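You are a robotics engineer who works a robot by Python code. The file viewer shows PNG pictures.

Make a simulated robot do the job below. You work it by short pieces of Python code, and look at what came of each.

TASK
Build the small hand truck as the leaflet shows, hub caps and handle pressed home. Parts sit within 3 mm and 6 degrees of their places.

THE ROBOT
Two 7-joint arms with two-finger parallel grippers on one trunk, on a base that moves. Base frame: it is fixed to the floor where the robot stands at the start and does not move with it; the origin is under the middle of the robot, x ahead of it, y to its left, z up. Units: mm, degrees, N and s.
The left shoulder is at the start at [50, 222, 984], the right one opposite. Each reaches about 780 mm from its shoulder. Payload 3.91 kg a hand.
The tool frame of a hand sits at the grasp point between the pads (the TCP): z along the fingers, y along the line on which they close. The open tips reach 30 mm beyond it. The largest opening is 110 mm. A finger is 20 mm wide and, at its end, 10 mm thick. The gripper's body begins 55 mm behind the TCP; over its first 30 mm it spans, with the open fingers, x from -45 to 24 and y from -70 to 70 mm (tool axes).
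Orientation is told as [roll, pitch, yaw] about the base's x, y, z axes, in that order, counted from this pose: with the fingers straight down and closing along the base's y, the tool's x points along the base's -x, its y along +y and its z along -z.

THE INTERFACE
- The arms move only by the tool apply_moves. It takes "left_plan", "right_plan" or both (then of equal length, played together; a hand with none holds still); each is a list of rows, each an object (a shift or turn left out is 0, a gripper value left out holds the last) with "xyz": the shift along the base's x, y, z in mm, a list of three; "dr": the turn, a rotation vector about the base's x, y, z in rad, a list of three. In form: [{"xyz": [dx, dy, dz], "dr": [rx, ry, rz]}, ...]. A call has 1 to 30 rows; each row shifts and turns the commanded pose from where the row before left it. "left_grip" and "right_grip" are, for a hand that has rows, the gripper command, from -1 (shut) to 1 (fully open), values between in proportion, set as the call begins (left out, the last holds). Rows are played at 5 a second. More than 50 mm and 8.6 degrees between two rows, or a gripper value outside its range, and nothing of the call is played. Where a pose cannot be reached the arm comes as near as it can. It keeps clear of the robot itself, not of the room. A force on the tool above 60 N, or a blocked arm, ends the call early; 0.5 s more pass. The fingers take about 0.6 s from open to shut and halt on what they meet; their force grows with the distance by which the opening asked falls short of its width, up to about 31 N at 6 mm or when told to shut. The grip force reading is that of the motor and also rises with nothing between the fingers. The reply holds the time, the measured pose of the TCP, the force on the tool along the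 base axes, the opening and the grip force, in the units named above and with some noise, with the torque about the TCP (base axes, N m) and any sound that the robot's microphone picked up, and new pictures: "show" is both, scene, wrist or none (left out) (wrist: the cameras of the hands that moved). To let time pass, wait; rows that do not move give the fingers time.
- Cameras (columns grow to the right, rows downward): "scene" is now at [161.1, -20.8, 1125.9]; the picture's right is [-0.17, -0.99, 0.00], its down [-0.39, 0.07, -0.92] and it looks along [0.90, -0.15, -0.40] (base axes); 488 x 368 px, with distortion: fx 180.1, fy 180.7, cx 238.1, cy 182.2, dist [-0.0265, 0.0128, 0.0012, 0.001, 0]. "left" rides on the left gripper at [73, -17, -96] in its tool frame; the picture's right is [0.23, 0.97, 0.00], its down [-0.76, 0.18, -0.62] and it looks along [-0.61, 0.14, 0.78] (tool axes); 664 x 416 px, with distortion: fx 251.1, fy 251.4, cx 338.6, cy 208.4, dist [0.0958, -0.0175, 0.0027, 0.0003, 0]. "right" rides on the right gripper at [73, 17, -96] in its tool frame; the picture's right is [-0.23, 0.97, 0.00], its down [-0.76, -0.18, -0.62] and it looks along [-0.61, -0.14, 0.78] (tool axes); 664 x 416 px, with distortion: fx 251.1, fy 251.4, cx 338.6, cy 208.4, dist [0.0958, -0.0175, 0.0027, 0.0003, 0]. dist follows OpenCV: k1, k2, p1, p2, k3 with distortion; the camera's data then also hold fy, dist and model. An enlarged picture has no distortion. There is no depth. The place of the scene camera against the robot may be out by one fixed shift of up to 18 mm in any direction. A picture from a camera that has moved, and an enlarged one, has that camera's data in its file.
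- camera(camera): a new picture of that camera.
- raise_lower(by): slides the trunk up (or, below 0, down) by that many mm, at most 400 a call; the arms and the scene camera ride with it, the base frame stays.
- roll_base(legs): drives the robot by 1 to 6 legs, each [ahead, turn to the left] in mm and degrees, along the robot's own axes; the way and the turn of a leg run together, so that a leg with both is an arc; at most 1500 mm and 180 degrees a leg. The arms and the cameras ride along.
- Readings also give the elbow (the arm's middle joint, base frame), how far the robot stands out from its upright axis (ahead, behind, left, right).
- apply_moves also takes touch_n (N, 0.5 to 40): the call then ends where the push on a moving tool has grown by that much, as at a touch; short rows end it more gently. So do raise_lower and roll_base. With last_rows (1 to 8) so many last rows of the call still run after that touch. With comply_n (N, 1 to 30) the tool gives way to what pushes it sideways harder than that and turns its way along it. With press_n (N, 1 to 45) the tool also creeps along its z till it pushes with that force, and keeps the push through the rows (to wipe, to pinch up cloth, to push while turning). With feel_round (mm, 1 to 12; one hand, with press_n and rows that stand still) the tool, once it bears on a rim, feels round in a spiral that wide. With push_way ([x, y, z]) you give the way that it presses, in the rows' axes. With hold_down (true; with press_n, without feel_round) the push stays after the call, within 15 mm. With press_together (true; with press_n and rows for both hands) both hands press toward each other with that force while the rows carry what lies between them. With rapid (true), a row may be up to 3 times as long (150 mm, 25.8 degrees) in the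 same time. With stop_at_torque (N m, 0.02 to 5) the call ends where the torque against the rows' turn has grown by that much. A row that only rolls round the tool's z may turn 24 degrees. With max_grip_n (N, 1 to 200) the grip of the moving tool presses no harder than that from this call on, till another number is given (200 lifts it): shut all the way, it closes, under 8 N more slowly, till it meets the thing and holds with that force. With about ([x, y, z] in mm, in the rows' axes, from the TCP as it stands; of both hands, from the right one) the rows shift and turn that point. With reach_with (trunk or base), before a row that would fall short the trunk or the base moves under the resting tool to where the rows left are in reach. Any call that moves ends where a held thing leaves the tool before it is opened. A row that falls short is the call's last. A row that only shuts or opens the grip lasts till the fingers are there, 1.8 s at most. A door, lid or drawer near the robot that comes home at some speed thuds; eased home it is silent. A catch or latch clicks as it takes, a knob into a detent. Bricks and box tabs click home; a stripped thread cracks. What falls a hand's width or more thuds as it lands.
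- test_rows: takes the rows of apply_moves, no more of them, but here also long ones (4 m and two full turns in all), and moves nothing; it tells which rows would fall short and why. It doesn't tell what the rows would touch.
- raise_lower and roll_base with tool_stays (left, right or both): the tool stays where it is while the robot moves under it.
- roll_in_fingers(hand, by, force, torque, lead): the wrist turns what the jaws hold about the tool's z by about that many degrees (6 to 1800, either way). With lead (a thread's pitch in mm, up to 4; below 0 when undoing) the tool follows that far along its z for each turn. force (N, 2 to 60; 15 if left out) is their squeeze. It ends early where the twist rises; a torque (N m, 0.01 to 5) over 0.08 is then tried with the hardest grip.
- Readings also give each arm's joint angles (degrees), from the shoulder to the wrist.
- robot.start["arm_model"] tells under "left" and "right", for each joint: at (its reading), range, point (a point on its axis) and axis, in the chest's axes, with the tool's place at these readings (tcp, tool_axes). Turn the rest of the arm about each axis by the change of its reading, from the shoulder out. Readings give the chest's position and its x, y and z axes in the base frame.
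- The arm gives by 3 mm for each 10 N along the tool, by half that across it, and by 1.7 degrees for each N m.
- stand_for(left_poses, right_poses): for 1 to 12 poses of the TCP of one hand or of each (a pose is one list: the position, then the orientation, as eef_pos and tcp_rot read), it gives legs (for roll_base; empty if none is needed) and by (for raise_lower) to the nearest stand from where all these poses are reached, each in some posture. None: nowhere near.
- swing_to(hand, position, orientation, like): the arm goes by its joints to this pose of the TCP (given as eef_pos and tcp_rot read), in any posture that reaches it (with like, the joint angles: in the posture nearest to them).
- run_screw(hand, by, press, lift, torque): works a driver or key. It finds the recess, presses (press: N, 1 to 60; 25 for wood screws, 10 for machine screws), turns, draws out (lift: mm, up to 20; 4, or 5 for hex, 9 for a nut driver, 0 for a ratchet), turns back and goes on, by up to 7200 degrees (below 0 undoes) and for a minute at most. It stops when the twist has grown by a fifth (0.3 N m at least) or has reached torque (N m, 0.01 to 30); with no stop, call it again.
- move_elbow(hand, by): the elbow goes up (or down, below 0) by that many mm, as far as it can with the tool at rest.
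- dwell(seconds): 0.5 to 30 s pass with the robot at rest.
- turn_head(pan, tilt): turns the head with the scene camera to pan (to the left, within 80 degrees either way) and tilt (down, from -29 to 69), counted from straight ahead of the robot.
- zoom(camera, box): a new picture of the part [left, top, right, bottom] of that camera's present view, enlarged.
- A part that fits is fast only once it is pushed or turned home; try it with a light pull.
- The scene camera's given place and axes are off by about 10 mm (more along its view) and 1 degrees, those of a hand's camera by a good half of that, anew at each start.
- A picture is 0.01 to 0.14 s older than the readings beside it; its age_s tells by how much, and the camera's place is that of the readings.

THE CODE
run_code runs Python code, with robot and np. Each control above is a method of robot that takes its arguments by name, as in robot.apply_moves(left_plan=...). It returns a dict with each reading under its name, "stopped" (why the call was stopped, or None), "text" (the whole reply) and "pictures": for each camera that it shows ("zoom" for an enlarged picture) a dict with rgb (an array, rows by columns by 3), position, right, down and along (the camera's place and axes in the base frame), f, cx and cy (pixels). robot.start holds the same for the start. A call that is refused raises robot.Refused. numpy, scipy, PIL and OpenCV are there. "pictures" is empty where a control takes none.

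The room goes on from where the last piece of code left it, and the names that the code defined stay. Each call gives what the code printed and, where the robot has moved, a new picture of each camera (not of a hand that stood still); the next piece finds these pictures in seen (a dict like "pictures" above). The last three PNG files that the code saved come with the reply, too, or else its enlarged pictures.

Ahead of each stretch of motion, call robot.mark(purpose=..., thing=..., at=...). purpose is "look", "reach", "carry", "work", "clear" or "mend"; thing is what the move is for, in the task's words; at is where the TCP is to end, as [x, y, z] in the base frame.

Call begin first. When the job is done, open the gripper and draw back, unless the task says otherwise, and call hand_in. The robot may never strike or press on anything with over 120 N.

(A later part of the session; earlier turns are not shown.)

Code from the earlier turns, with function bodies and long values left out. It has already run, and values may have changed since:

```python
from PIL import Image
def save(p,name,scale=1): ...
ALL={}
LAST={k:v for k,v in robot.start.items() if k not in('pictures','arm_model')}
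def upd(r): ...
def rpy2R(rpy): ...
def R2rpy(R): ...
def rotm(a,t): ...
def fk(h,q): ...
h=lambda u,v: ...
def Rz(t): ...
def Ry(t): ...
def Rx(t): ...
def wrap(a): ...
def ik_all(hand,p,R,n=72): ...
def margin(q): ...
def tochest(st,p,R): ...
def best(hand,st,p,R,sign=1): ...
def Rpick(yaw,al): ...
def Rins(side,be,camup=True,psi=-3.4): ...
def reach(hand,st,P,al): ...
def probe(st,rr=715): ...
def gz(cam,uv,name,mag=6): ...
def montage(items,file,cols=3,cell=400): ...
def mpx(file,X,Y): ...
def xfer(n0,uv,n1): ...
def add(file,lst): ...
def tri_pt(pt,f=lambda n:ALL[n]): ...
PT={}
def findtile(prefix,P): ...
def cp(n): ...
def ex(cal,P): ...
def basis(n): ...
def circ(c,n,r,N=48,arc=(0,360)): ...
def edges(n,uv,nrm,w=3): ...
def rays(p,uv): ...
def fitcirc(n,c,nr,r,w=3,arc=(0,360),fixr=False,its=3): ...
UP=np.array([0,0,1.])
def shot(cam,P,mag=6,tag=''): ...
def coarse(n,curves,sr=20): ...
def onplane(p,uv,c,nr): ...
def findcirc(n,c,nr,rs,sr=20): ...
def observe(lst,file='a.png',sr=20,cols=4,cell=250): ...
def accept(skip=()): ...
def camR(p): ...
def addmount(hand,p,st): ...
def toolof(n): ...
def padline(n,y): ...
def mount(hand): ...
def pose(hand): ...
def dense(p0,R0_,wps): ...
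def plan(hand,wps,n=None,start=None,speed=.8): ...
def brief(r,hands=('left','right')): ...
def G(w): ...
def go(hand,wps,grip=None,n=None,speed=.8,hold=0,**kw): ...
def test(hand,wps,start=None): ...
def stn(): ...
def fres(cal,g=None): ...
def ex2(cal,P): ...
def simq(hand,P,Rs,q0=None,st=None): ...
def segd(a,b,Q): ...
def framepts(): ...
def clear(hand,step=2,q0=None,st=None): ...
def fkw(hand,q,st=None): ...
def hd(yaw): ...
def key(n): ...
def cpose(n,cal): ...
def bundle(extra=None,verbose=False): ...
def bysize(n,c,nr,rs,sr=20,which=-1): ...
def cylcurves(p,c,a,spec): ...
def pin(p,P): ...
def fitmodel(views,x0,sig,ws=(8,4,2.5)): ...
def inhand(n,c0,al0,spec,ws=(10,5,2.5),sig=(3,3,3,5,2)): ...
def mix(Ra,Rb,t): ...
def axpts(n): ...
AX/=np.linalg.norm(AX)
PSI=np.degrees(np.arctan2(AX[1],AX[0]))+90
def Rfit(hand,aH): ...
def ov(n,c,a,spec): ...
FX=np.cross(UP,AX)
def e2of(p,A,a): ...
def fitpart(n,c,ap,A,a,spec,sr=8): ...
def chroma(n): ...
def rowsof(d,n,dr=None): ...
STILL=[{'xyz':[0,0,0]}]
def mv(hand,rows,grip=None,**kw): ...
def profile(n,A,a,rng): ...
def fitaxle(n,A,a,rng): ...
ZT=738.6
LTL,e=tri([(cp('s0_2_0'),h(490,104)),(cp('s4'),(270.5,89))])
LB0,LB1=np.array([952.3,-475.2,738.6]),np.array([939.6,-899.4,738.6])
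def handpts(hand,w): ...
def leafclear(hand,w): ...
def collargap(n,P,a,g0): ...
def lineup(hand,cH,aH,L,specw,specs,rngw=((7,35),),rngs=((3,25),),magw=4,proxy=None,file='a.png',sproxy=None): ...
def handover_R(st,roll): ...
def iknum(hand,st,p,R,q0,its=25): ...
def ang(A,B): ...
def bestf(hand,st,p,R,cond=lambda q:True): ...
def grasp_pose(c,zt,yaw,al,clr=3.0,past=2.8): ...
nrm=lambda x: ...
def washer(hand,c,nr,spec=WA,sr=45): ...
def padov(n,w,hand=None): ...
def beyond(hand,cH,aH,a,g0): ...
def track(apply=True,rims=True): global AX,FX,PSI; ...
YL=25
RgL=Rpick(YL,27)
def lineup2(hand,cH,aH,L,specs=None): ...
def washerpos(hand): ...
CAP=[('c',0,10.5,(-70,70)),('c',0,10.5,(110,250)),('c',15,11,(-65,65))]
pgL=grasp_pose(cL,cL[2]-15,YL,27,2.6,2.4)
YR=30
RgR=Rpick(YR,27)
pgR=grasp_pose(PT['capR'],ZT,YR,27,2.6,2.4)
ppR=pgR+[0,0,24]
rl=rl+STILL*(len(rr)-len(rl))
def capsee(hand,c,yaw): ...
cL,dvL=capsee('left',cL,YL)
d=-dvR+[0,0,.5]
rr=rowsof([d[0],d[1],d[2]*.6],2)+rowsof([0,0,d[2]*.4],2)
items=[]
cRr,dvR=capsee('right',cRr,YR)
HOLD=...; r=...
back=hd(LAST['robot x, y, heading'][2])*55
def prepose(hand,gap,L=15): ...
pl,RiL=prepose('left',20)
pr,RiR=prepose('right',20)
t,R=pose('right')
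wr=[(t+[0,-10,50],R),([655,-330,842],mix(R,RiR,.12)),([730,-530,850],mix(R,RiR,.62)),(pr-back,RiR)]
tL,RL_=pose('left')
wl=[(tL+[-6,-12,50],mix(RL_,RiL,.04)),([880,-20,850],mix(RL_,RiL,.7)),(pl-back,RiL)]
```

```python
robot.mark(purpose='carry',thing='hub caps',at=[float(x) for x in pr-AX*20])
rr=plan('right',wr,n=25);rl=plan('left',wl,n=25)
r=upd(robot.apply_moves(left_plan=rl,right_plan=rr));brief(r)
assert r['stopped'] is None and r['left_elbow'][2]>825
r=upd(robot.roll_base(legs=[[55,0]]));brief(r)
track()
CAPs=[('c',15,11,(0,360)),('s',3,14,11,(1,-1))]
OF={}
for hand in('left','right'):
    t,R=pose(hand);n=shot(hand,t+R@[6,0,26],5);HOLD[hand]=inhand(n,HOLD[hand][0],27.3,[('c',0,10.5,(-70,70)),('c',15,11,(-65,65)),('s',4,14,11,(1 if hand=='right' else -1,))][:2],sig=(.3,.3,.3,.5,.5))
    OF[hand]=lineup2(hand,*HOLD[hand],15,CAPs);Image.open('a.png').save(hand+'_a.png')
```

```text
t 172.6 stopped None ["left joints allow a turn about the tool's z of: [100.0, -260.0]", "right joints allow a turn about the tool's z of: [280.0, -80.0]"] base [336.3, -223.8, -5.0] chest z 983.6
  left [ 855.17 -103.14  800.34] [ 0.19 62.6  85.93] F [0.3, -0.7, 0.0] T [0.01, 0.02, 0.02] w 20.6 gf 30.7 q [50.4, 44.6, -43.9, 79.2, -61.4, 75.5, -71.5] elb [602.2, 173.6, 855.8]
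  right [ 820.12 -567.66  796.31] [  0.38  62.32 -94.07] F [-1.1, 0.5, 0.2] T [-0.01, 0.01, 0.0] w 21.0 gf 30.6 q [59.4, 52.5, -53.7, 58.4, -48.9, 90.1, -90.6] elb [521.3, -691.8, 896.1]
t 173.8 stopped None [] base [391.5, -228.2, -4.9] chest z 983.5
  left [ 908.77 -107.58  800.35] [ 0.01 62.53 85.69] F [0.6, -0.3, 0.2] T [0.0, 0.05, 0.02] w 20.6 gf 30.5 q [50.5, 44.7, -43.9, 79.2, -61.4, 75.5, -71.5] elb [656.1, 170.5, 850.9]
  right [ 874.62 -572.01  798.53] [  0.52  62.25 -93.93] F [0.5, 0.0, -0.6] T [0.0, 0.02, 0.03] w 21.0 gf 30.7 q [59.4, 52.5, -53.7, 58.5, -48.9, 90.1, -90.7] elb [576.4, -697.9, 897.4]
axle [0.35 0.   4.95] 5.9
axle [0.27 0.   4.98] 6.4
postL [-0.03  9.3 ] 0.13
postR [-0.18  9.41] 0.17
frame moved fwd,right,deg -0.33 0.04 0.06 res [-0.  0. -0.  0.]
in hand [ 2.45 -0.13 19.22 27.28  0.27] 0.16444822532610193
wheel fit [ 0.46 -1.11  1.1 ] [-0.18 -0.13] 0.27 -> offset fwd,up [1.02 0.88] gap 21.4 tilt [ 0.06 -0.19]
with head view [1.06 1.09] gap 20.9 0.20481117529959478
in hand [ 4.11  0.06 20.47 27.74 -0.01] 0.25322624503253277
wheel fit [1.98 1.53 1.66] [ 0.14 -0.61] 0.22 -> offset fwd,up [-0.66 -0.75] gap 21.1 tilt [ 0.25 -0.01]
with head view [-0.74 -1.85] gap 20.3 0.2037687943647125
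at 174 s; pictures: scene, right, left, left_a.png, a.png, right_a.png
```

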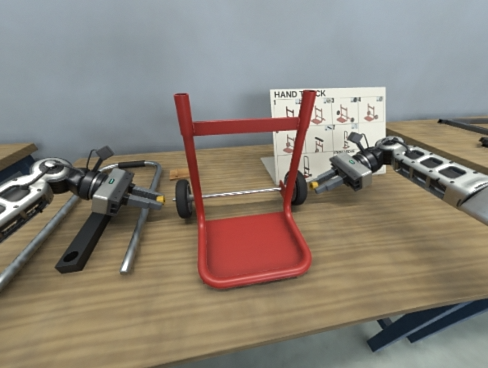

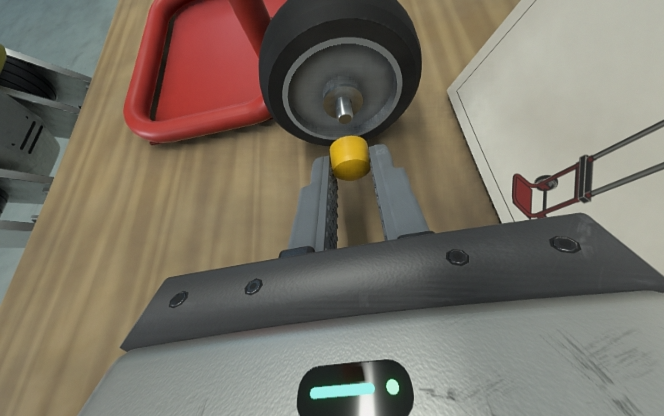

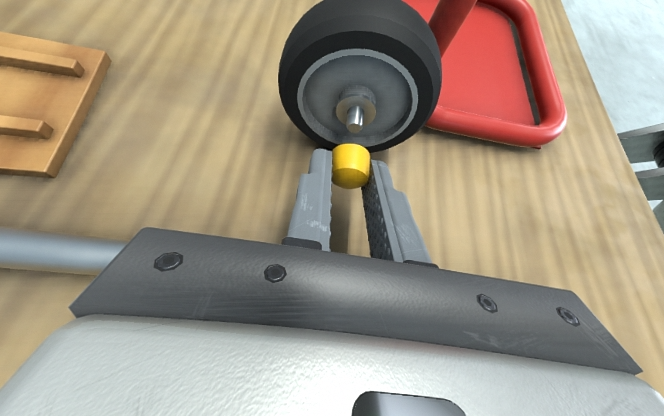

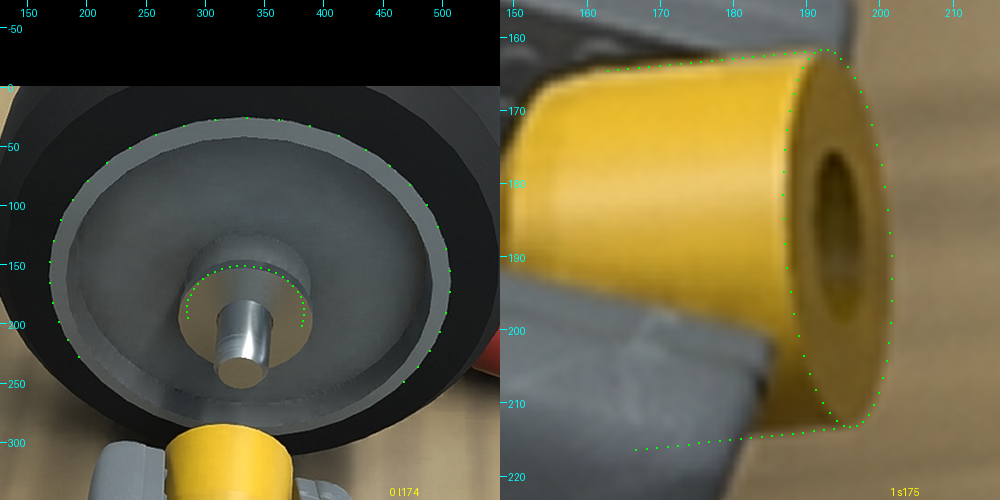

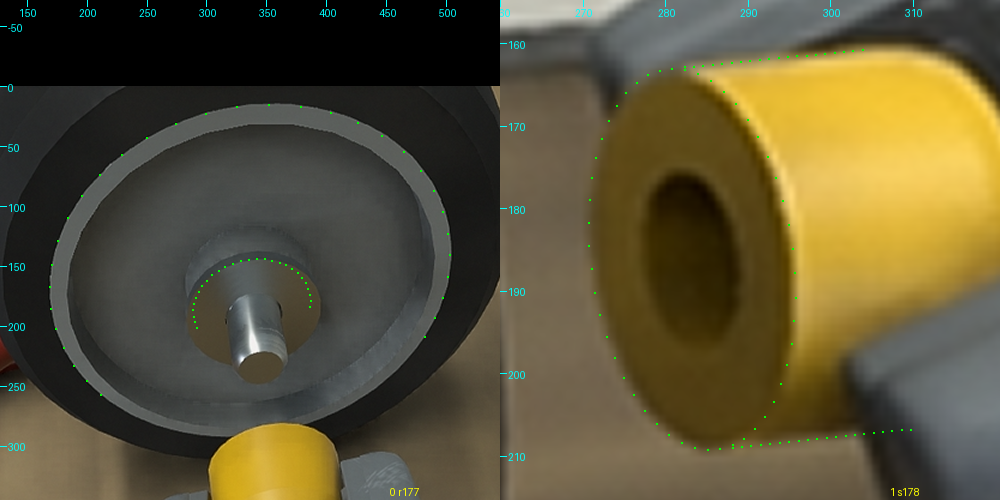

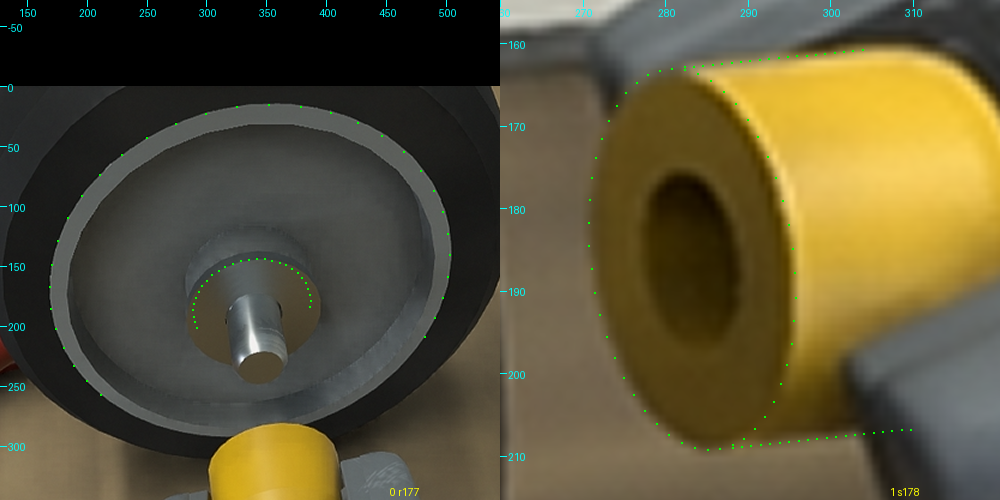

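```python
def lineup2(hand,cH,aH,L,specs=None,file='a.png'):
    A,a=(PT['axL'],AX) if hand=='left' else (PT['axR'],-AX);t,R=pose(hand);c=t+R@cH;ap=R@aH;P=c+L*ap
    n=shot(hand,A+a*12,2.6);spec=[('c',15.8,36.92,(-115,115))]
    x0,_=fitpart(n,A,a,A,a,spec+[('c',15.8,33.8,(-115,115))],12);A0=A+e2of(cp(n),A,a)*x0[0]+a*x0[1]
    x,e=fitmodel([(n,lambda p,x:cylcurves(p,x[:3]+a*14.8,a+np.radians(x[3])*FX+np.radians(x[4])*UP,[('c',1,36.92,(-125,125))]))],list(A0)+[0,0],[4,4,4,.5,.5],ws=(4,2));items=fitmodel.items
    Aw=x[:3]+[0,0,.25];d=P-Aw;print(hand,'wheel fit',x[:3]-A,x[3:],round(e,2),'-> offset fwd,up',np.array([d@FX,d[2]]),'gap',round(-d@a,1),'tilt',np.degrees([ap@FX,ap[2]]));out=[(d-(d@a)*a,-d@a)]
    if specs is not None:
        ns=shot('scene',A);xp,ep=fitpart(ns,c,ap,A,a,specs,6);items+=fitmodel.items;e2=e2of(cp(ns),A,a);e2w=e2of(cp(n),A,a)
        o=np.linalg.solve([[e2w@FX,e2w[2]],[e2@FX,e2[2]]],[e2w@d,e2@(P-A)+xp[0]-.1*(1 if hand=='left' else -1)]);print('   with head view',o,'gap',round((A-P)@a-xp[1],1),round(ep,2));out.append((o[0]*FX+o[1]*UP,(A-P)@a-xp[1]))
    montage(items,file,2,400);return out
AD=lambda hand:AX if hand=='left' else -AX
def both(rl,rr,**kw):
    r=upd(robot.apply_moves(left_plan=rl,right_plan=rr,**kw));brief(r);return r
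P_={hd_:rowsof(-(OF[hd_][1][0]*.7+OF[hd_][0][0]*.3)+AD(hd_)*(OF[hd_][1][1]-7),2)+rowsof(AD(hd_)*4,1)+STILL for hd_ in OF}
r=both(P_['left'],P_['right'])
OF['left']=lineup2('left',*HOLD['left'],15,[('c',15,11,(-100,100)),('s',3,14,11,(1,-1))],'a.png')
OF['right']=lineup2('right',*HOLD['right'],15,[('c',15,11,(-90,90)),('s',3,14,11,(1,-1))],'b.png')
```

```text
t 174.7 stopped None ["left joints allow a turn about the tool's z of: [100.0, -290.0]", "right joints allow a turn about the tool's z of: [270.0, -90.0]"] base [391.8, -228.2, -4.9] chest z 983.6
  left [ 907.52 -125.68  800.13] [ 0.11 62.5  85.71] F [-0.3, 0.3, 0.2] T [-0.03, 0.02, -0.02] w 20.6 gf 31.0 q [50.5, 43.3, -44.7, 80.8, -62.7, 73.5, -69.6] elb [663.6, 167.6, 854.2]
  right [ 876.12 -555.33  797.11] [  0.36  62.32 -94.23] F [-0.6, -0.4, 0.5] T [0.05, 0.0, -0.01] w 21.0 gf 30.9 q [58.8, 52.1, -53.7, 61.5, -49.2, 87.6, -88.7] elb [576.2, -693.8, 892.7]
left wheel fit [ 1.47 -1.53  1.62] [-0.21 -0.09] 0.13 -> offset fwd,up [0.   0.12] gap 3.6 tilt [-0.   -0.22]
   with head view [0.08 0.5 ] gap 3.0 0.2
right wheel fit [0.81 0.34 0.98] [-0.04  0.04] 0.07 -> offset fwd,up [ 0.81 -1.45] gap 3.1 tilt [0.41 0.06]
   with head view [ 0.82 -1.32] gap 3.3 0.18
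at 175 s; pictures: scene, right, left, a.png, b.png
```

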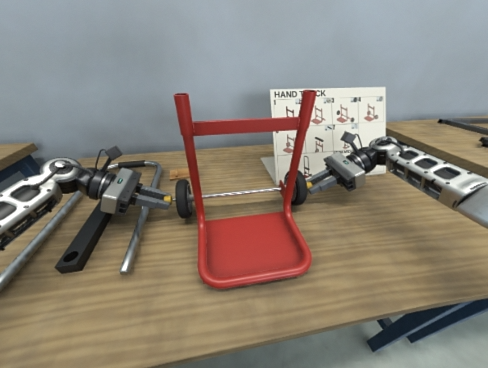

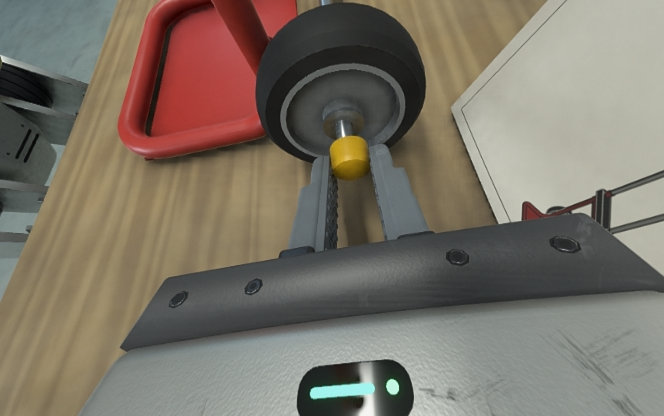

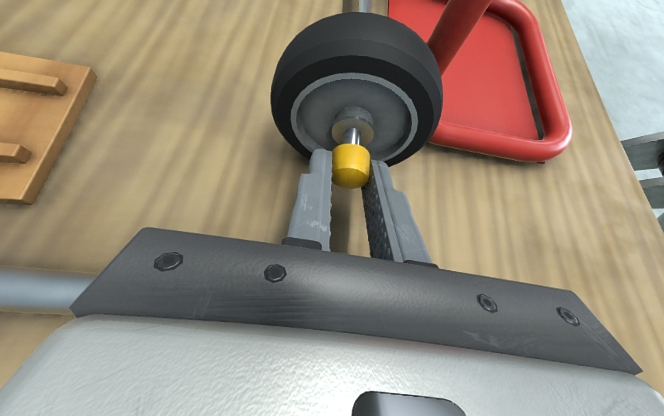

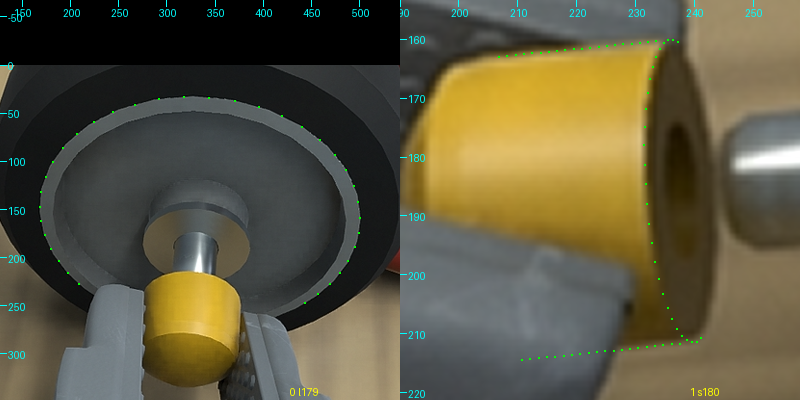

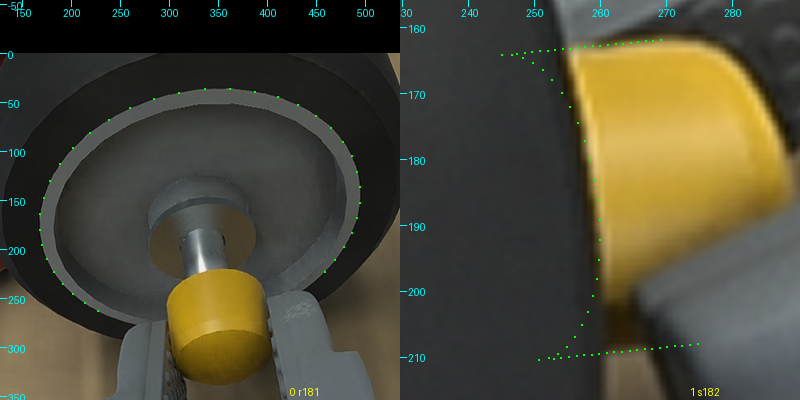

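```python
P_={hd_:rowsof(-(OF[hd_][1][0]+OF[hd_][0][0])/2*.9+AD(hd_)*.8,1)+rowsof(AD(hd_)*7.5,5) for hd_ in OF}
r=both(P_['left'],P_['right'],touch_n=7)
def capstate():
    D={}
    for hand,f in(('left','a.png'),('right','b.png')):
        t,R=pose(hand);n=shot(hand,t+R@[6,0,26],5);c_,a_=inhand(n,HOLD[hand][0],np.degrees(np.arcsin(HOLD[hand][1][0])),[('c',0,10.5,(-70,70)),('c',15,11,(-65,65))],sig=(1,.3,.3,.5,.5))
        D[hand]=lineup2(hand,c_,a_,15,None,f)[0]
    return D
D=capstate()
```

```text
t 176.3 stopped None ["left joints allow a turn about the tool's z of: [100.0, -290.0]", "right joints allow a turn about the tool's z of: [270.0, -90.0]"] base [391.8, -228.2, -4.9] chest z 983.5
  left [ 905.57 -134.27  798.99] [ 0.09 62.56 85.86] F [0.0, -0.3, 0.9] T [0.0, -0.01, 0.03] w 20.6 gf 30.6 q [50.6, 42.6, -45.1, 81.4, -63.3, 72.6, -68.7] elb [663.0, 161.4, 851.3]
  right [ 874.76 -547.71  798.33] [  0.5   62.13 -94.04] F [1.3, -1.6, -0.9] T [-0.05, 0.0, -0.05] w 21.0 gf 30.6 q [58.4, 52.5, -53.6, 63.8, -49.2, 86.1, -87.4] elb [571.9, -696.5, 890.8]
in hand [ 2.43 -0.12 19.24 27.22  0.18] 0.14598695314852825
left wheel fit [ 0.65 -1.42  0.72] [-0.1   0.01] 0.19 -> offset fwd,up [-0.42 -0.13] gap -5.2 tilt [ 0.08 -0.22]
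in hand [ 4.12  0.07 20.46 27.73  0.02] 0.23089773848066347
right wheel fit [0.2  1.2  0.24] [-0.29 -0.04] 0.1 -> offset fwd,up [-0.45  0.39] gap -3.6 tilt [ 0.32 -0.13]
at 176 s; pictures: scene, right, left, a.png, b.png
```

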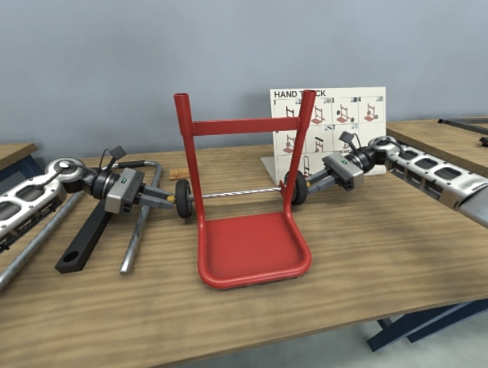

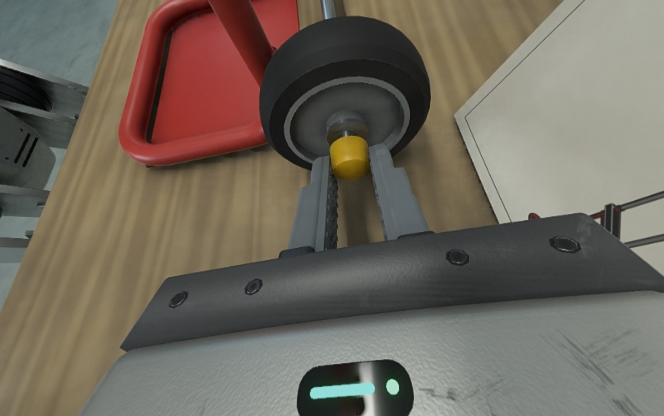

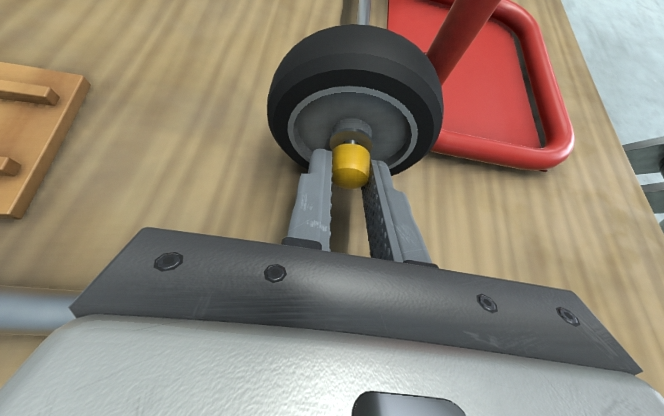

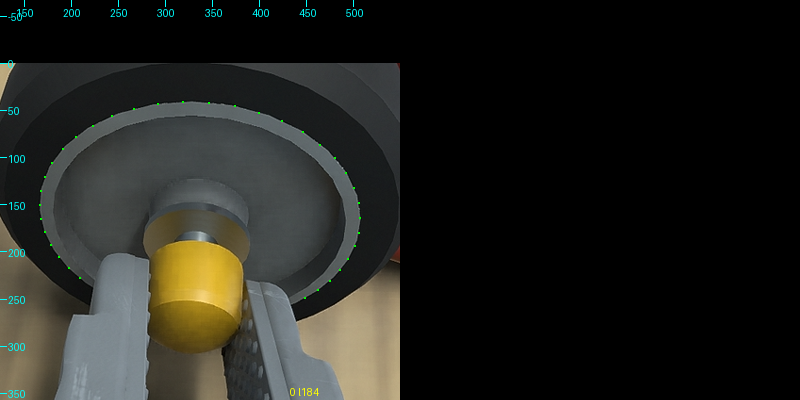

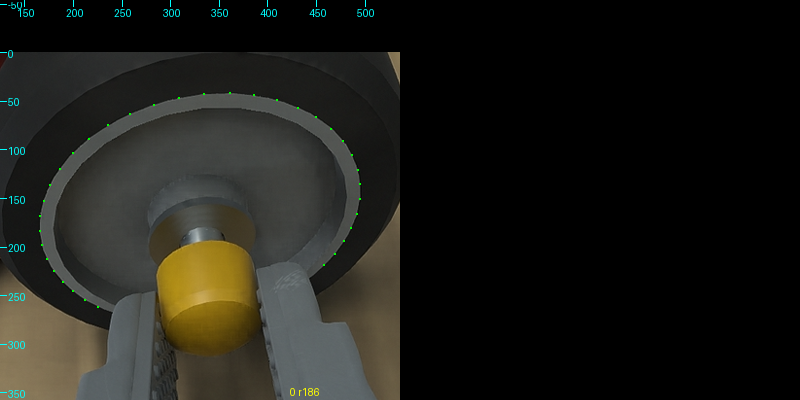

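```python
robot.mark(purpose='work',thing='hub caps',at=[float(x) for x in pose('right')[0]-AX*8.4])
P_={hd_:rowsof(AD(hd_)*(12+D[hd_][1]),5)+rowsof(AD(hd_)*7.5+[0,0,-1.5],7) for hd_ in D}
r=both(P_['left'],P_['right'],touch_n=25)
D=capstate()
```

```text
t 178.9 stopped None ["left joints allow a turn about the tool's z of: [110.0, -290.0]", "right joints allow a turn about the tool's z of: [270.0, -90.0]", 'heard: snap, snap'] base [391.7, -228.2, -4.9] chest z 983.6
  left [ 905.55 -141.    799.45] [ 0.25 62.6  85.9 ] F [-2.7, 16.2, 3.6] T [-0.11, 0.0, -0.14] w 20.6 gf 30.6 q [50.8, 41.8, -45.4, 81.4, -63.8, 72.1, -68.2] elb [665.8, 157.1, 848.0]
  right [ 876.19 -539.07  798.31] [  0.19  61.84 -94.7 ] F [-0.7, -18.3, 0.3] T [-0.07, 0.03, 0.04] w 21.0 gf 30.7 q [58.1, 52.5, -53.6, 65.7, -49.7, 84.5, -86.0] elb [574.8, -696.6, 890.0]
in hand [ 2.42 -0.12 19.21 27.47  0.12] 0.15657032676862603
left wheel fit [ 0.69 -1.2   1.07] [-0.22 -0.12] 0.18 -> offset fwd,up [-0.07  0.08] gap -12.1 tilt [-0.07  0.07]
in hand [ 4.08  0.09 20.4  28.11  0.23] 0.2336413228972158
right wheel fit [0.83 1.35 0.34] [-0.08 -0.03] 0.06 -> offset fwd,up [-0.08  0.19] gap -12.0 tilt [ 0.52 -0.05]
at 179 s; pictures: scene, right, left, a.png, b.png
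```

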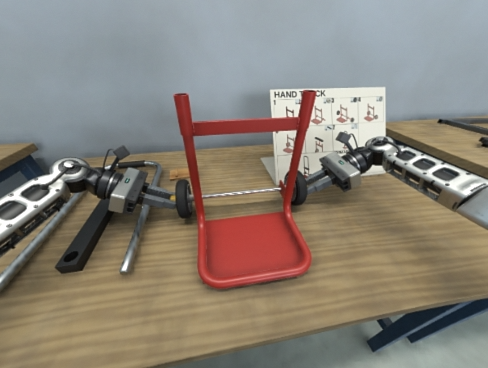

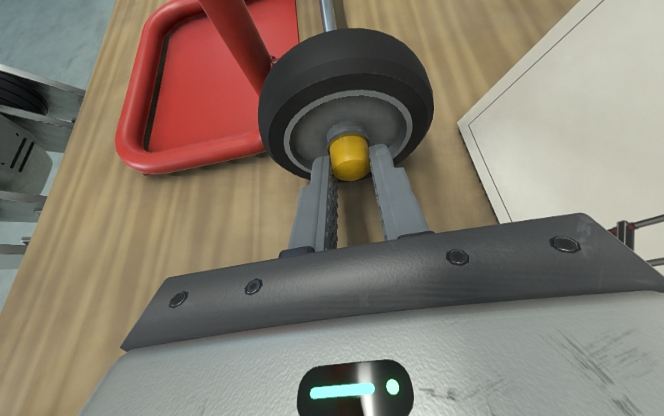

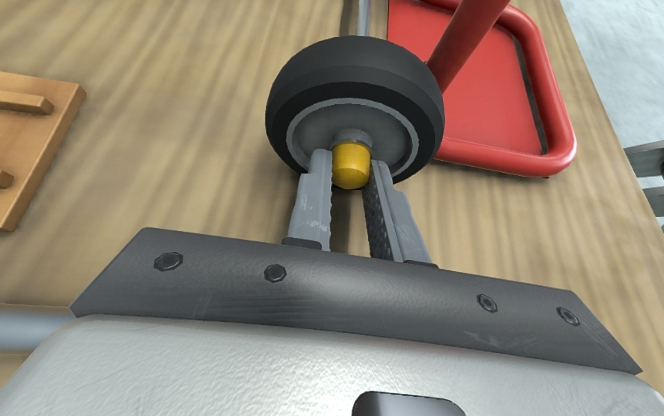

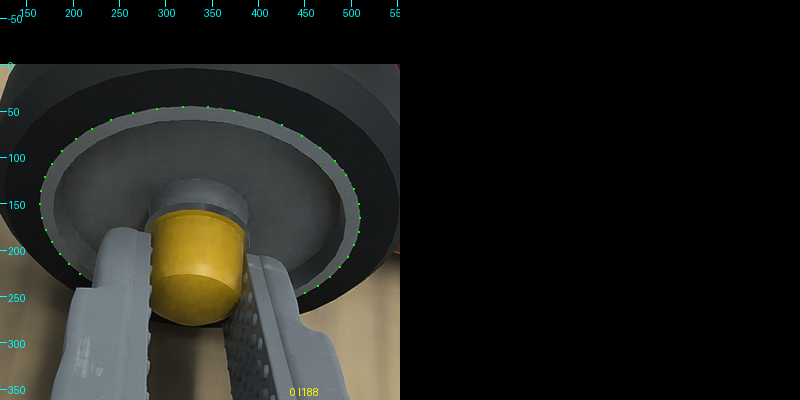

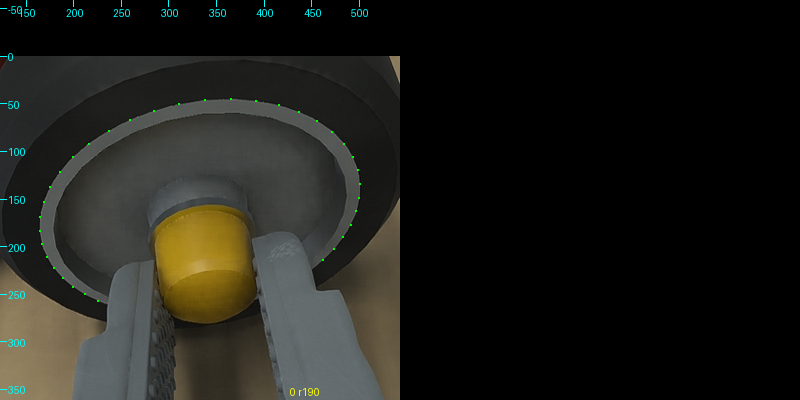

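```python
P_={hd_:rowsof(-AD(hd_)*10+[0,0,2.0],4)+STILL*2 for hd_ in D}
r=both(P_['left'],P_['right'])
D=capstate()
```

```text
t 180.2 stopped None ["left joints allow a turn about the tool's z of: [100.0, -290.0]", "right joints allow a turn about the tool's z of: [270.0, -90.0]"] base [391.8, -228.2, -4.9] chest z 983.5
  left [ 905.37 -140.77  799.4 ] [ 0.11 62.69 85.8 ] F [1.6, -5.0, -0.4] T [0.01, -0.03, 0.0] w 20.6 gf 30.7 q [50.7, 42.0, -45.4, 81.7, -63.7, 72.0, -68.2] elb [663.3, 157.0, 848.8]
  right [ 877.09 -537.91  797.71] [  0.17  62.07 -94.37] F [0.6, 0.6, -5.0] T [-0.11, 0.0, -0.07] w 21.0 gf 31.1 q [58.2, 52.2, -53.6, 65.3, -49.6, 85.0, -86.3] elb [578.4, -693.6, 891.8]
in hand [ 2.44 -0.13 19.19 27.66  0.03] 0.1238931631252047
left wheel fit [ 0.52 -1.04  1.14] [-0.2  -0.02] 0.19 -> offset fwd,up [-0.06  0.09] gap -12.0 tilt [-0.12  0.35]
in hand [ 4.01  0.09 20.41 28.28  0.24] 0.18997644677129266
right wheel fit [ 1.51  2.48 -0.06] [-0.05  0.04] 0.04 -> offset fwd,up [-0.08  0.12] gap -12.0 tilt [0.16 0.35]
at 180 s; pictures: scene, a.png, b.png
```

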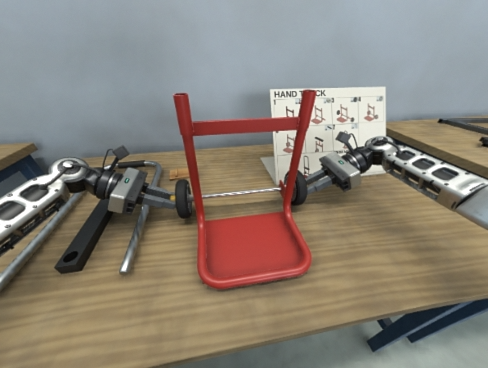

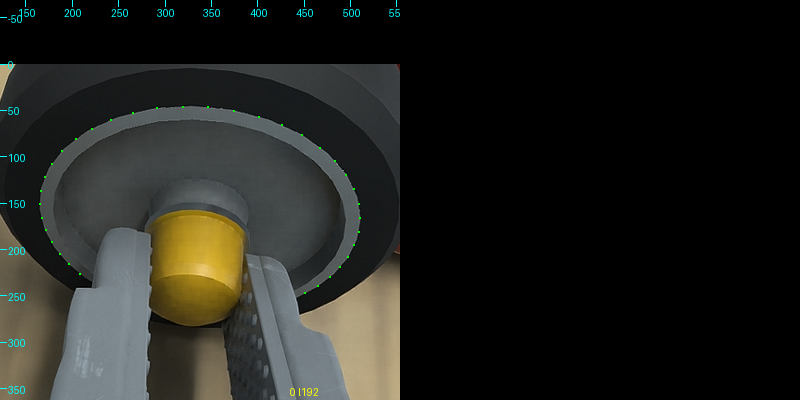

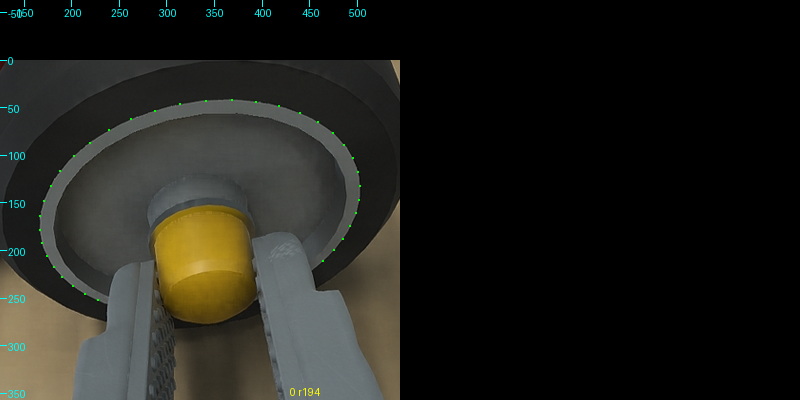

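```python
r=both(STILL*4,rowsof(AX*2.2+[0,0,-.7],2)+STILL*2)
D=capstate()
ns=shot('scene',PT['barN']+[-5,0,-10],4);ns2=shot('scene',PT['postL']+[0,-10,-35],4);save(ALL[ns],'a.png',1.5);save(ALL[ns2],'b.png',1.5);print(ns,ns2)
n3=shot('scene',LB0+(LTL-LB0)*.42+[0,-190,0],3.5);save(ALL[n3],'c.png',2)
```

```text
t 181.1 stopped None ["left joints allow a turn about the tool's z of: [100.0, -290.0]", "right joints allow a turn about the tool's z of: [270.0, -90.0]"] base [391.8, -228.2, -4.9] chest z 983.6
  left [ 905.85 -142.2   799.17] [ 0.08 62.76 85.73] F [0.3, -4.8, 0.2] T [-0.02, -0.03, 0.05] w 20.6 gf 31.1 q [50.7, 42.0, -45.4, 81.7, -63.7, 72.0, -68.2] elb [663.3, 157.0, 848.8]
  right [ 877.05 -539.21  799.23] [  0.52  62.26 -93.86] F [1.9, 5.8, -3.7] T [-0.13, -0.02, -0.03] w 21.0 gf 31.4 q [58.2, 52.1, -53.5, 65.0, -49.5, 85.2, -86.7] elb [573.5, -694.5, 891.6]
in hand [ 2.43 -0.13 19.19 27.62  0.06] 0.131090187101178
left wheel fit [ 0.99 -2.45  0.93] [-0.22 -0.03] 0.13 -> offset fwd,up [-0.06  0.09] gap -12.1 tilt [-0.14  0.38]
in hand [ 4.06  0.06 20.4  28.13  0.1 ] 0.16340777833329662
right wheel fit [1.36 1.25 1.54] [-0.16  0.01] 0.11 -> offset fwd,up [-0.07  0.15] gap -12.0 tilt [0.08 0.39]
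s199 s200
at 181 s; pictures: scene, a.png, b.png, c.png
```

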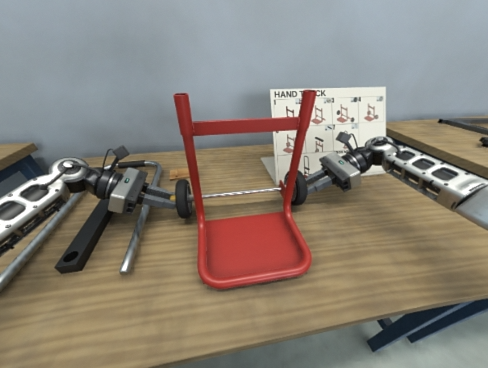

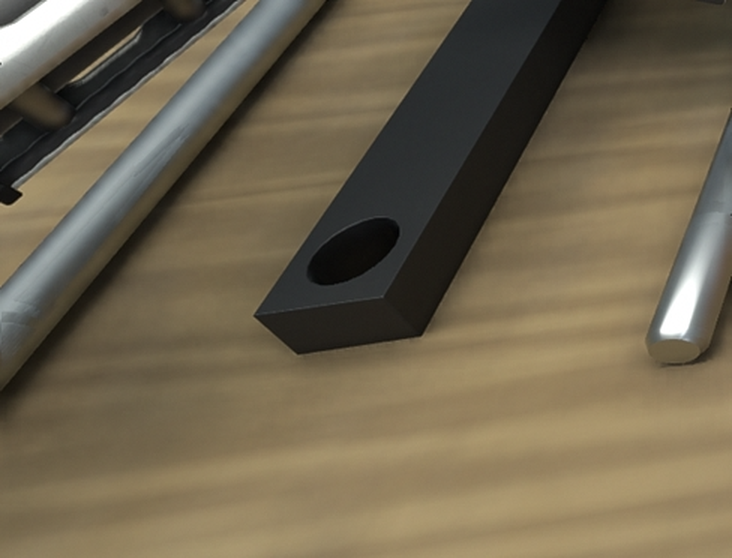

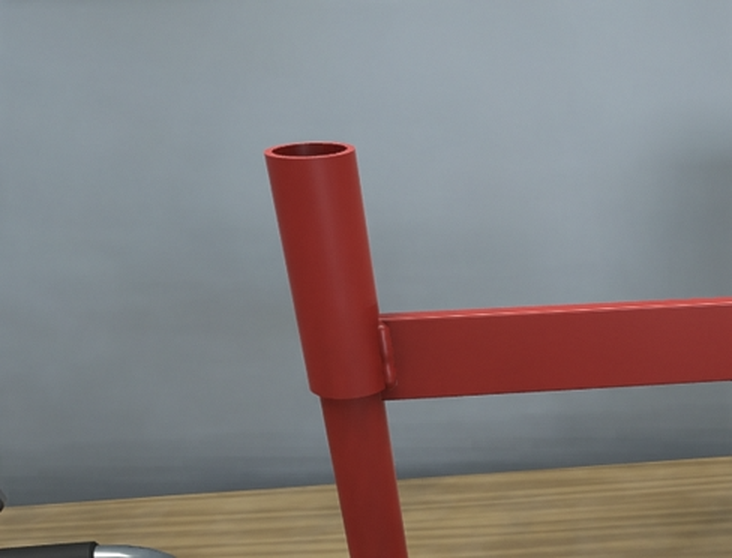

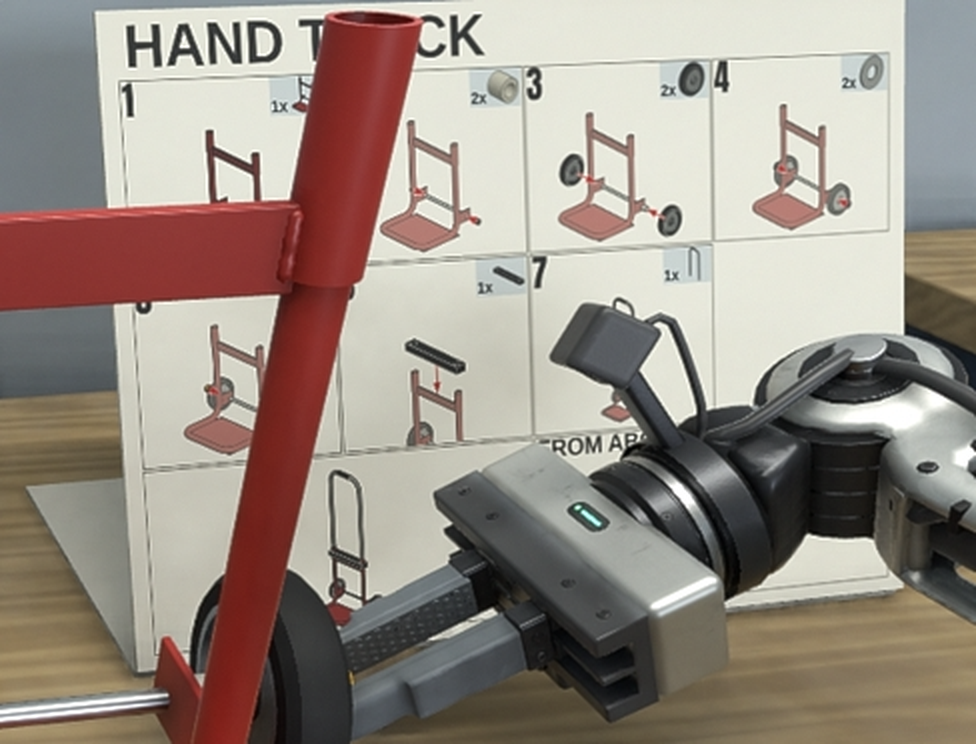

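```python
its=[]
for n,k in(('s29postL','postL'),('s28postR','postR'),('s15postL','postL')):
    e2=e2of(cp(n),PT[k],-UP);x,e=fitmodel([(n,lambda p,x:cylcurves(p,PT[k]+e2*x[0]+UP*x[2],-UP,[('s',3,40,x[1],(1,-1)),('c',0,x[1],(100,260))]))],[0,11.8,0],[9,1,3],ws=(8,4,2));print(n,x,e)
its+=fitmodel.items
p=cp('s200');print('crossbar top',onplane(p,np.array([500,308])/1.5,PT['postL']+FX*2,FX)-PT['postL'],onplane(p,np.array([350,398])/1.5,PT['postL']-FX*11.8,FX)-PT['postL'])
BC=(PT['barN']+PT['barF'])/2;BD=(PT['barF']-PT['barN']);BD[2]=0;print(np.linalg.norm(BD),np.linalg.norm(PT['postL']-PT['postR']));BD/=np.linalg.norm(BD);BS=np.cross(UP,BD);BY=np.degrees(np.arctan2(BD[1],BD[0]));print(BC,BY)
def seg(a,b,n=20): return np.array(a)+(np.array(b)-np.array(a))*np.linspace(.06,.94,n)[:,None]
def barnear(p,x):
    P=lambda u,v,w:BC+BD*u+BS*v+UP*w;L,a,b,H_=x
    return [seg(P(-L,a,0),P(-L,-b,0)),seg(P(-L,a,0),P(-60,a,0)),seg(P(-L,a,0),P(-L,a,-H_)),seg(P(-L,a,-H_),P(-L,-b,-H_)),seg(P(-L,-b,-H_),P(-60,-b,-H_)),seg(P(-L,-b,0),P(-60,-b,0))]
x,e=fitmodel([('s199',barnear)],[130,17.5,17.5,25],[5,3,3,3],ws=(8,4,2));print('bar',x,e);its+=fitmodel.items;montage(its,'a.png',2,500)
st=stn();PM=(PT['postL']+PT['postR'])/2
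for al in(-35,-45,-55):
    Rg=Rpick(BY+180,al);Rp=Rpick(PSI+90,al);print(al,bestf('left',st,BC+[0,0,10],Rg),bestf('left',st,PM+[0,0,50],Rp,lambda q:q[0]>0))
for pit in(20,30):
    Rv=Rins('right',-pit,True,PSI);print(pit,bestf('right',st,np.array([850,-565,965.]),Rv,lambda q:q[0]>0))
```

```text
s29postL [ 0.57 11.68 -0.42] 0.10162900172522212
s28postR [ 0.57 11.75 -0.29] 0.14683064685164235
s15postL [ 0.6  11.67 -0.42] 0.03917279673074453
crossbar top [ -1.36 -46.47 -44.47] [-11.82   0.21 -64.1 ]
220.13145774858177 219.62945835367722
[917.18  32.17 763.34] -3.8919880878135644
bar [129.73  18.58  18.91  24.41] 0.026932167151614752
-35 [  87.84   68.76  -98.22  113.52 -123.86   58.6    56.63] [127.83  10.75 -98.74  63.9  -36.19  75.8  -34.24]
-45 [  82.86   71.88  -97.35  118.39 -140.18   53.28   66.44] [119.8   17.05 -88.27  71.42 -42.85  69.1  -30.94]
-55 [  17.41   59.39  -25.11  121.45 -156.04   60.11   48.22] [119.18  22.19 -91.58  77.95 -35.37  57.41 -35.83]
20 [ 60.26  59.96 -58.91  67.37   4.99  87.75 -92.11]
30 [ 45.17  52.24 -35.71  67.77   0.18  87.11 -87.13]
at 181 s; pictures: a.png
```

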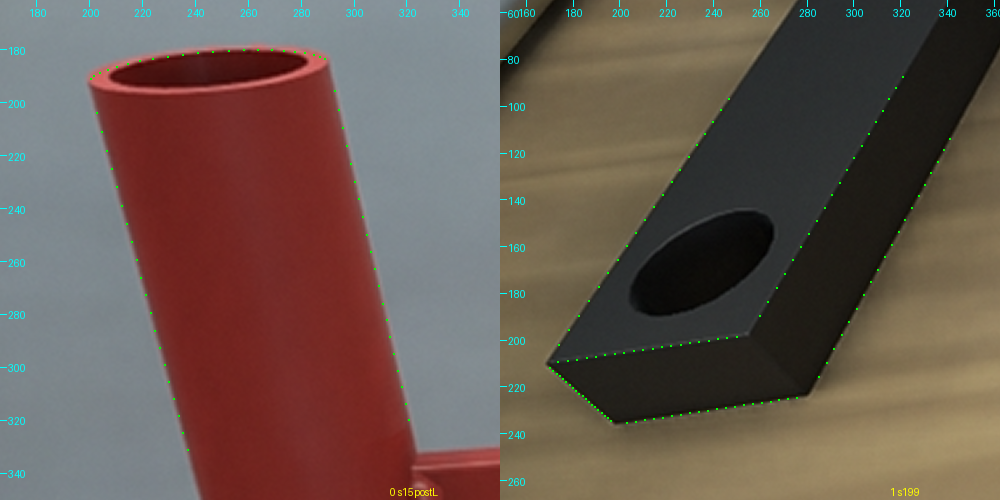

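```python
AL=-40;Rg=Rpick(BY+180,AL);pg=BC-BD*7;pg[2]=ZT+33.5;ppre=pg+[0,0,32]
tL,RL_=pose('left');wl=[(tL-RL_[:,2]*50,RL_),([912,-25,850],mix(RL_,Rg,.55)),(ppre+[0,-2,18],mix(RL_,Rg,.97)),(ppre,Rg)]
test('left',wl+[(pg,Rg)]);clear('left',3);leafclear('left',56)
Rv=Rins('right',-22,True,PSI);pv=np.array([858,-565,955.])
t,R=pose('right');wr=[(t-R[:,2]*42,R),(pv,Rv)]
test('right',wr);clear('right',3);leafclear('right',34)
```

```text
18 every row is in reach
0 [ 906. -142.  799.] [ 50.  42. -45.  82. -64.  72. -68.] elb [665. 158. 847.] up/fore/wr 415 261 166 hand 56 e 0.0
3 [910. -81. 830.] [ 50.  51. -42.  86. -61.  72. -63.] elb [642. 195. 869.] up/fore/wr 435 316 223 hand 111 e 0.0
6 [911. -52. 844.] [ 49.  62. -42.  98. -69.  59. -41.] elb [608. 230. 894.] up/fore/wr 444 324 240 hand 119 e 0.0
9 [912. -31. 850.] [ 51.  69. -46. 109. -86.  51. -12.] elb [588. 249. 919.] up/fore/wr 445 316 246 hand 129 e 0.0
12 [911.  -2. 847.] [  54.   72.  -49.  115. -106.   54.   17.] elb [578. 256. 932.] up/fore/wr 445 306 257 hand 157 e 0.0
15 [910.  26. 829.] [  54.   71.  -51.  119. -123.   66.   41.] elb [583. 253. 928.] up/fore/wr 445 288 264 hand 189 e 0.0
18 [910.  33. 772.] [  49.   68.  -55.  118. -135.   66.   52.] elb [586. 247. 909.] up/fore/wr 445 275 263 hand 190 e 0.0
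leaflet [ 7. 11. 18. 29. 39. 49. 50. 52. 53. 55. 55. 56. 57. 58. 58. 58. 53. 40. 33.] 
lowest [38. 47. 62. 67. 71. 75. 78. 80. 81. 82. 81. 80. 78. 74. 68. 61. 45. 17.  4.]
11 every row is in reach
0 [ 877. -539.  799.] [ 58.  52. -53.  65. -49.  85. -87.] elb [ 576. -696.  890.] up/fore/wr 355 260 168 hand 58 e 0.0
3 [ 871. -576.  839.] [ 60.  53. -50.  58. -43.  93. -89.] elb [ 574. -700.  899.] up/fore/wr 358 299 207 hand 95 e 0.0
6 [ 865. -575.  888.] [ 56.  53. -44.  57. -28.  95. -87.] elb [ 570. -699.  888.] up/fore/wr 360 307 210 hand 96 e 0.0
9 [ 860. -569.  937.] [ 50.  52. -37.  61. -14.  92. -85.] elb [ 564. -696.  873.] up/fore/wr 363 298 201 hand 89 e 0.0
11 [ 858. -565.  955.] [ 48.  51. -35.  64.  -9.  90. -84.] elb [ 561. -694.  866.] up/fore/wr 364 290 194 hand 85 e 0.0
leaflet [28. 31. 41. 47. 53. 60. 66. 73. 78. 83. 87. 89.] 
lowest [ 38.  44.  62.  77.  86.  96. 106. 114. 121. 128. 134. 137.]
at 181 s; pictures: scene
```

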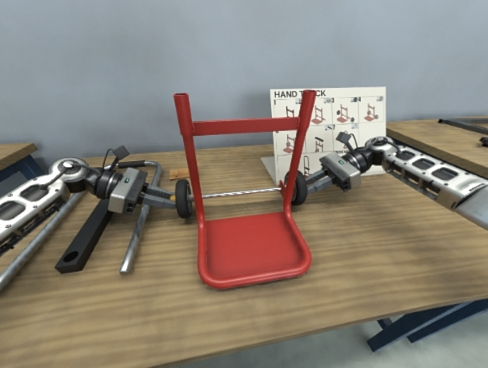

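```python
robot.mark(purpose='clear',thing='hub caps',at=[float(x) for x in pv])
r=both(STILL*2,STILL*2,left_grip=G(56),right_grip=G(56))
robot.mark(purpose='reach',thing='cross bar',at=[float(x) for x in pg])
r=both(plan('left',wl,n=17)+STILL,plan('right',wr,n=17)+STILL)
track()
tL,RL_=pose('left');n=shot('left',BC+BD*60,1.6)
def barfar(p,x):
    Q=Rz(x[3]);P=lambda u,v,w:BC+x[:3]+Q@(BD*u+BS*v+UP*w)
    return [seg(P(-10,18.75,0),P(100,18.75,0)),seg(P(-10,-18.75,0),P(100,-18.75,0))]
x,e=fitmodel([(n,barfar)],[0,0,0,0],[.1,5,2,1],ws=(8,4,2));print(x,e);montage(fitmodel.items,'a.png',1,500)
```

```text
t 182.8 stopped None ["left joints allow a turn about the tool's z of: [100.0, -290.0]", "right joints allow a turn about the tool's z of: [270.0, -90.0]"] base [391.8, -228.2, -4.9] chest z 983.6
  left [ 906.24 -141.15  798.64] [ 0.02 62.52 85.69] F [-0.1, -0.4, -0.1] T [-0.02, 0.04, -0.03] w 56.0 gf 0.2 q [50.8, 41.9, -45.5, 81.6, -63.9, 72.1, -68.2] elb [663.3, 157.0, 848.8]
  right [ 877.12 -539.26  799.35] [  0.57  62.29 -93.83] F [0.2, -0.5, 0.0] T [-0.02, 0.0, 0.01] w 56.1 gf 0.0 q [58.1, 52.1, -53.5, 64.8, -49.5, 85.2, -86.7] elb [576.9, -694.4, 889.6]
t 186.6 stopped None ["left joints allow a turn about the tool's z of: [230.0, -170.0]", "right joints allow a turn about the tool's z of: [280.0, -110.0]"] base [391.8, -228.2, -4.9] chest z 983.6
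  left [912.48  36.56 805.  ] [  0.22  40.12 176.07] F [-0.2, -0.5, 0.0] T [-0.01, -0.04, 0.03] w 56.0 gf 0.1 q [50.8, 68.6, -50.8, 118.0, -129.7, 69.7, 48.1] elb [588.8, 245.9, 914.3]
  right [ 855.65 -568.44  955.88] [179.92  68.09  85.55] F [0.2, 0.2, 0.9] T [0.01, 0.02, -0.02] w 56.1 gf 0.1 q [47.8, 50.6, -33.1, 63.5, -10.3, 90.1, -83.1] elb [559.2, -689.4, 864.7]
axle [-0.15  0.    4.95] 6.3
axle [-0.03  0.    4.98] 6.1
postL [0.41 9.26] 0.1
postR [0.24 9.42] 0.17
frame moved fwd,right,deg 0.23 -0.28 -0.16 res [-0.01  0.08 -0.06  0.07]
[0.   0.77 1.55 0.1 ] 0.3331514439196035
at 187 s; pictures: scene, right, left, t.png, a.png
```

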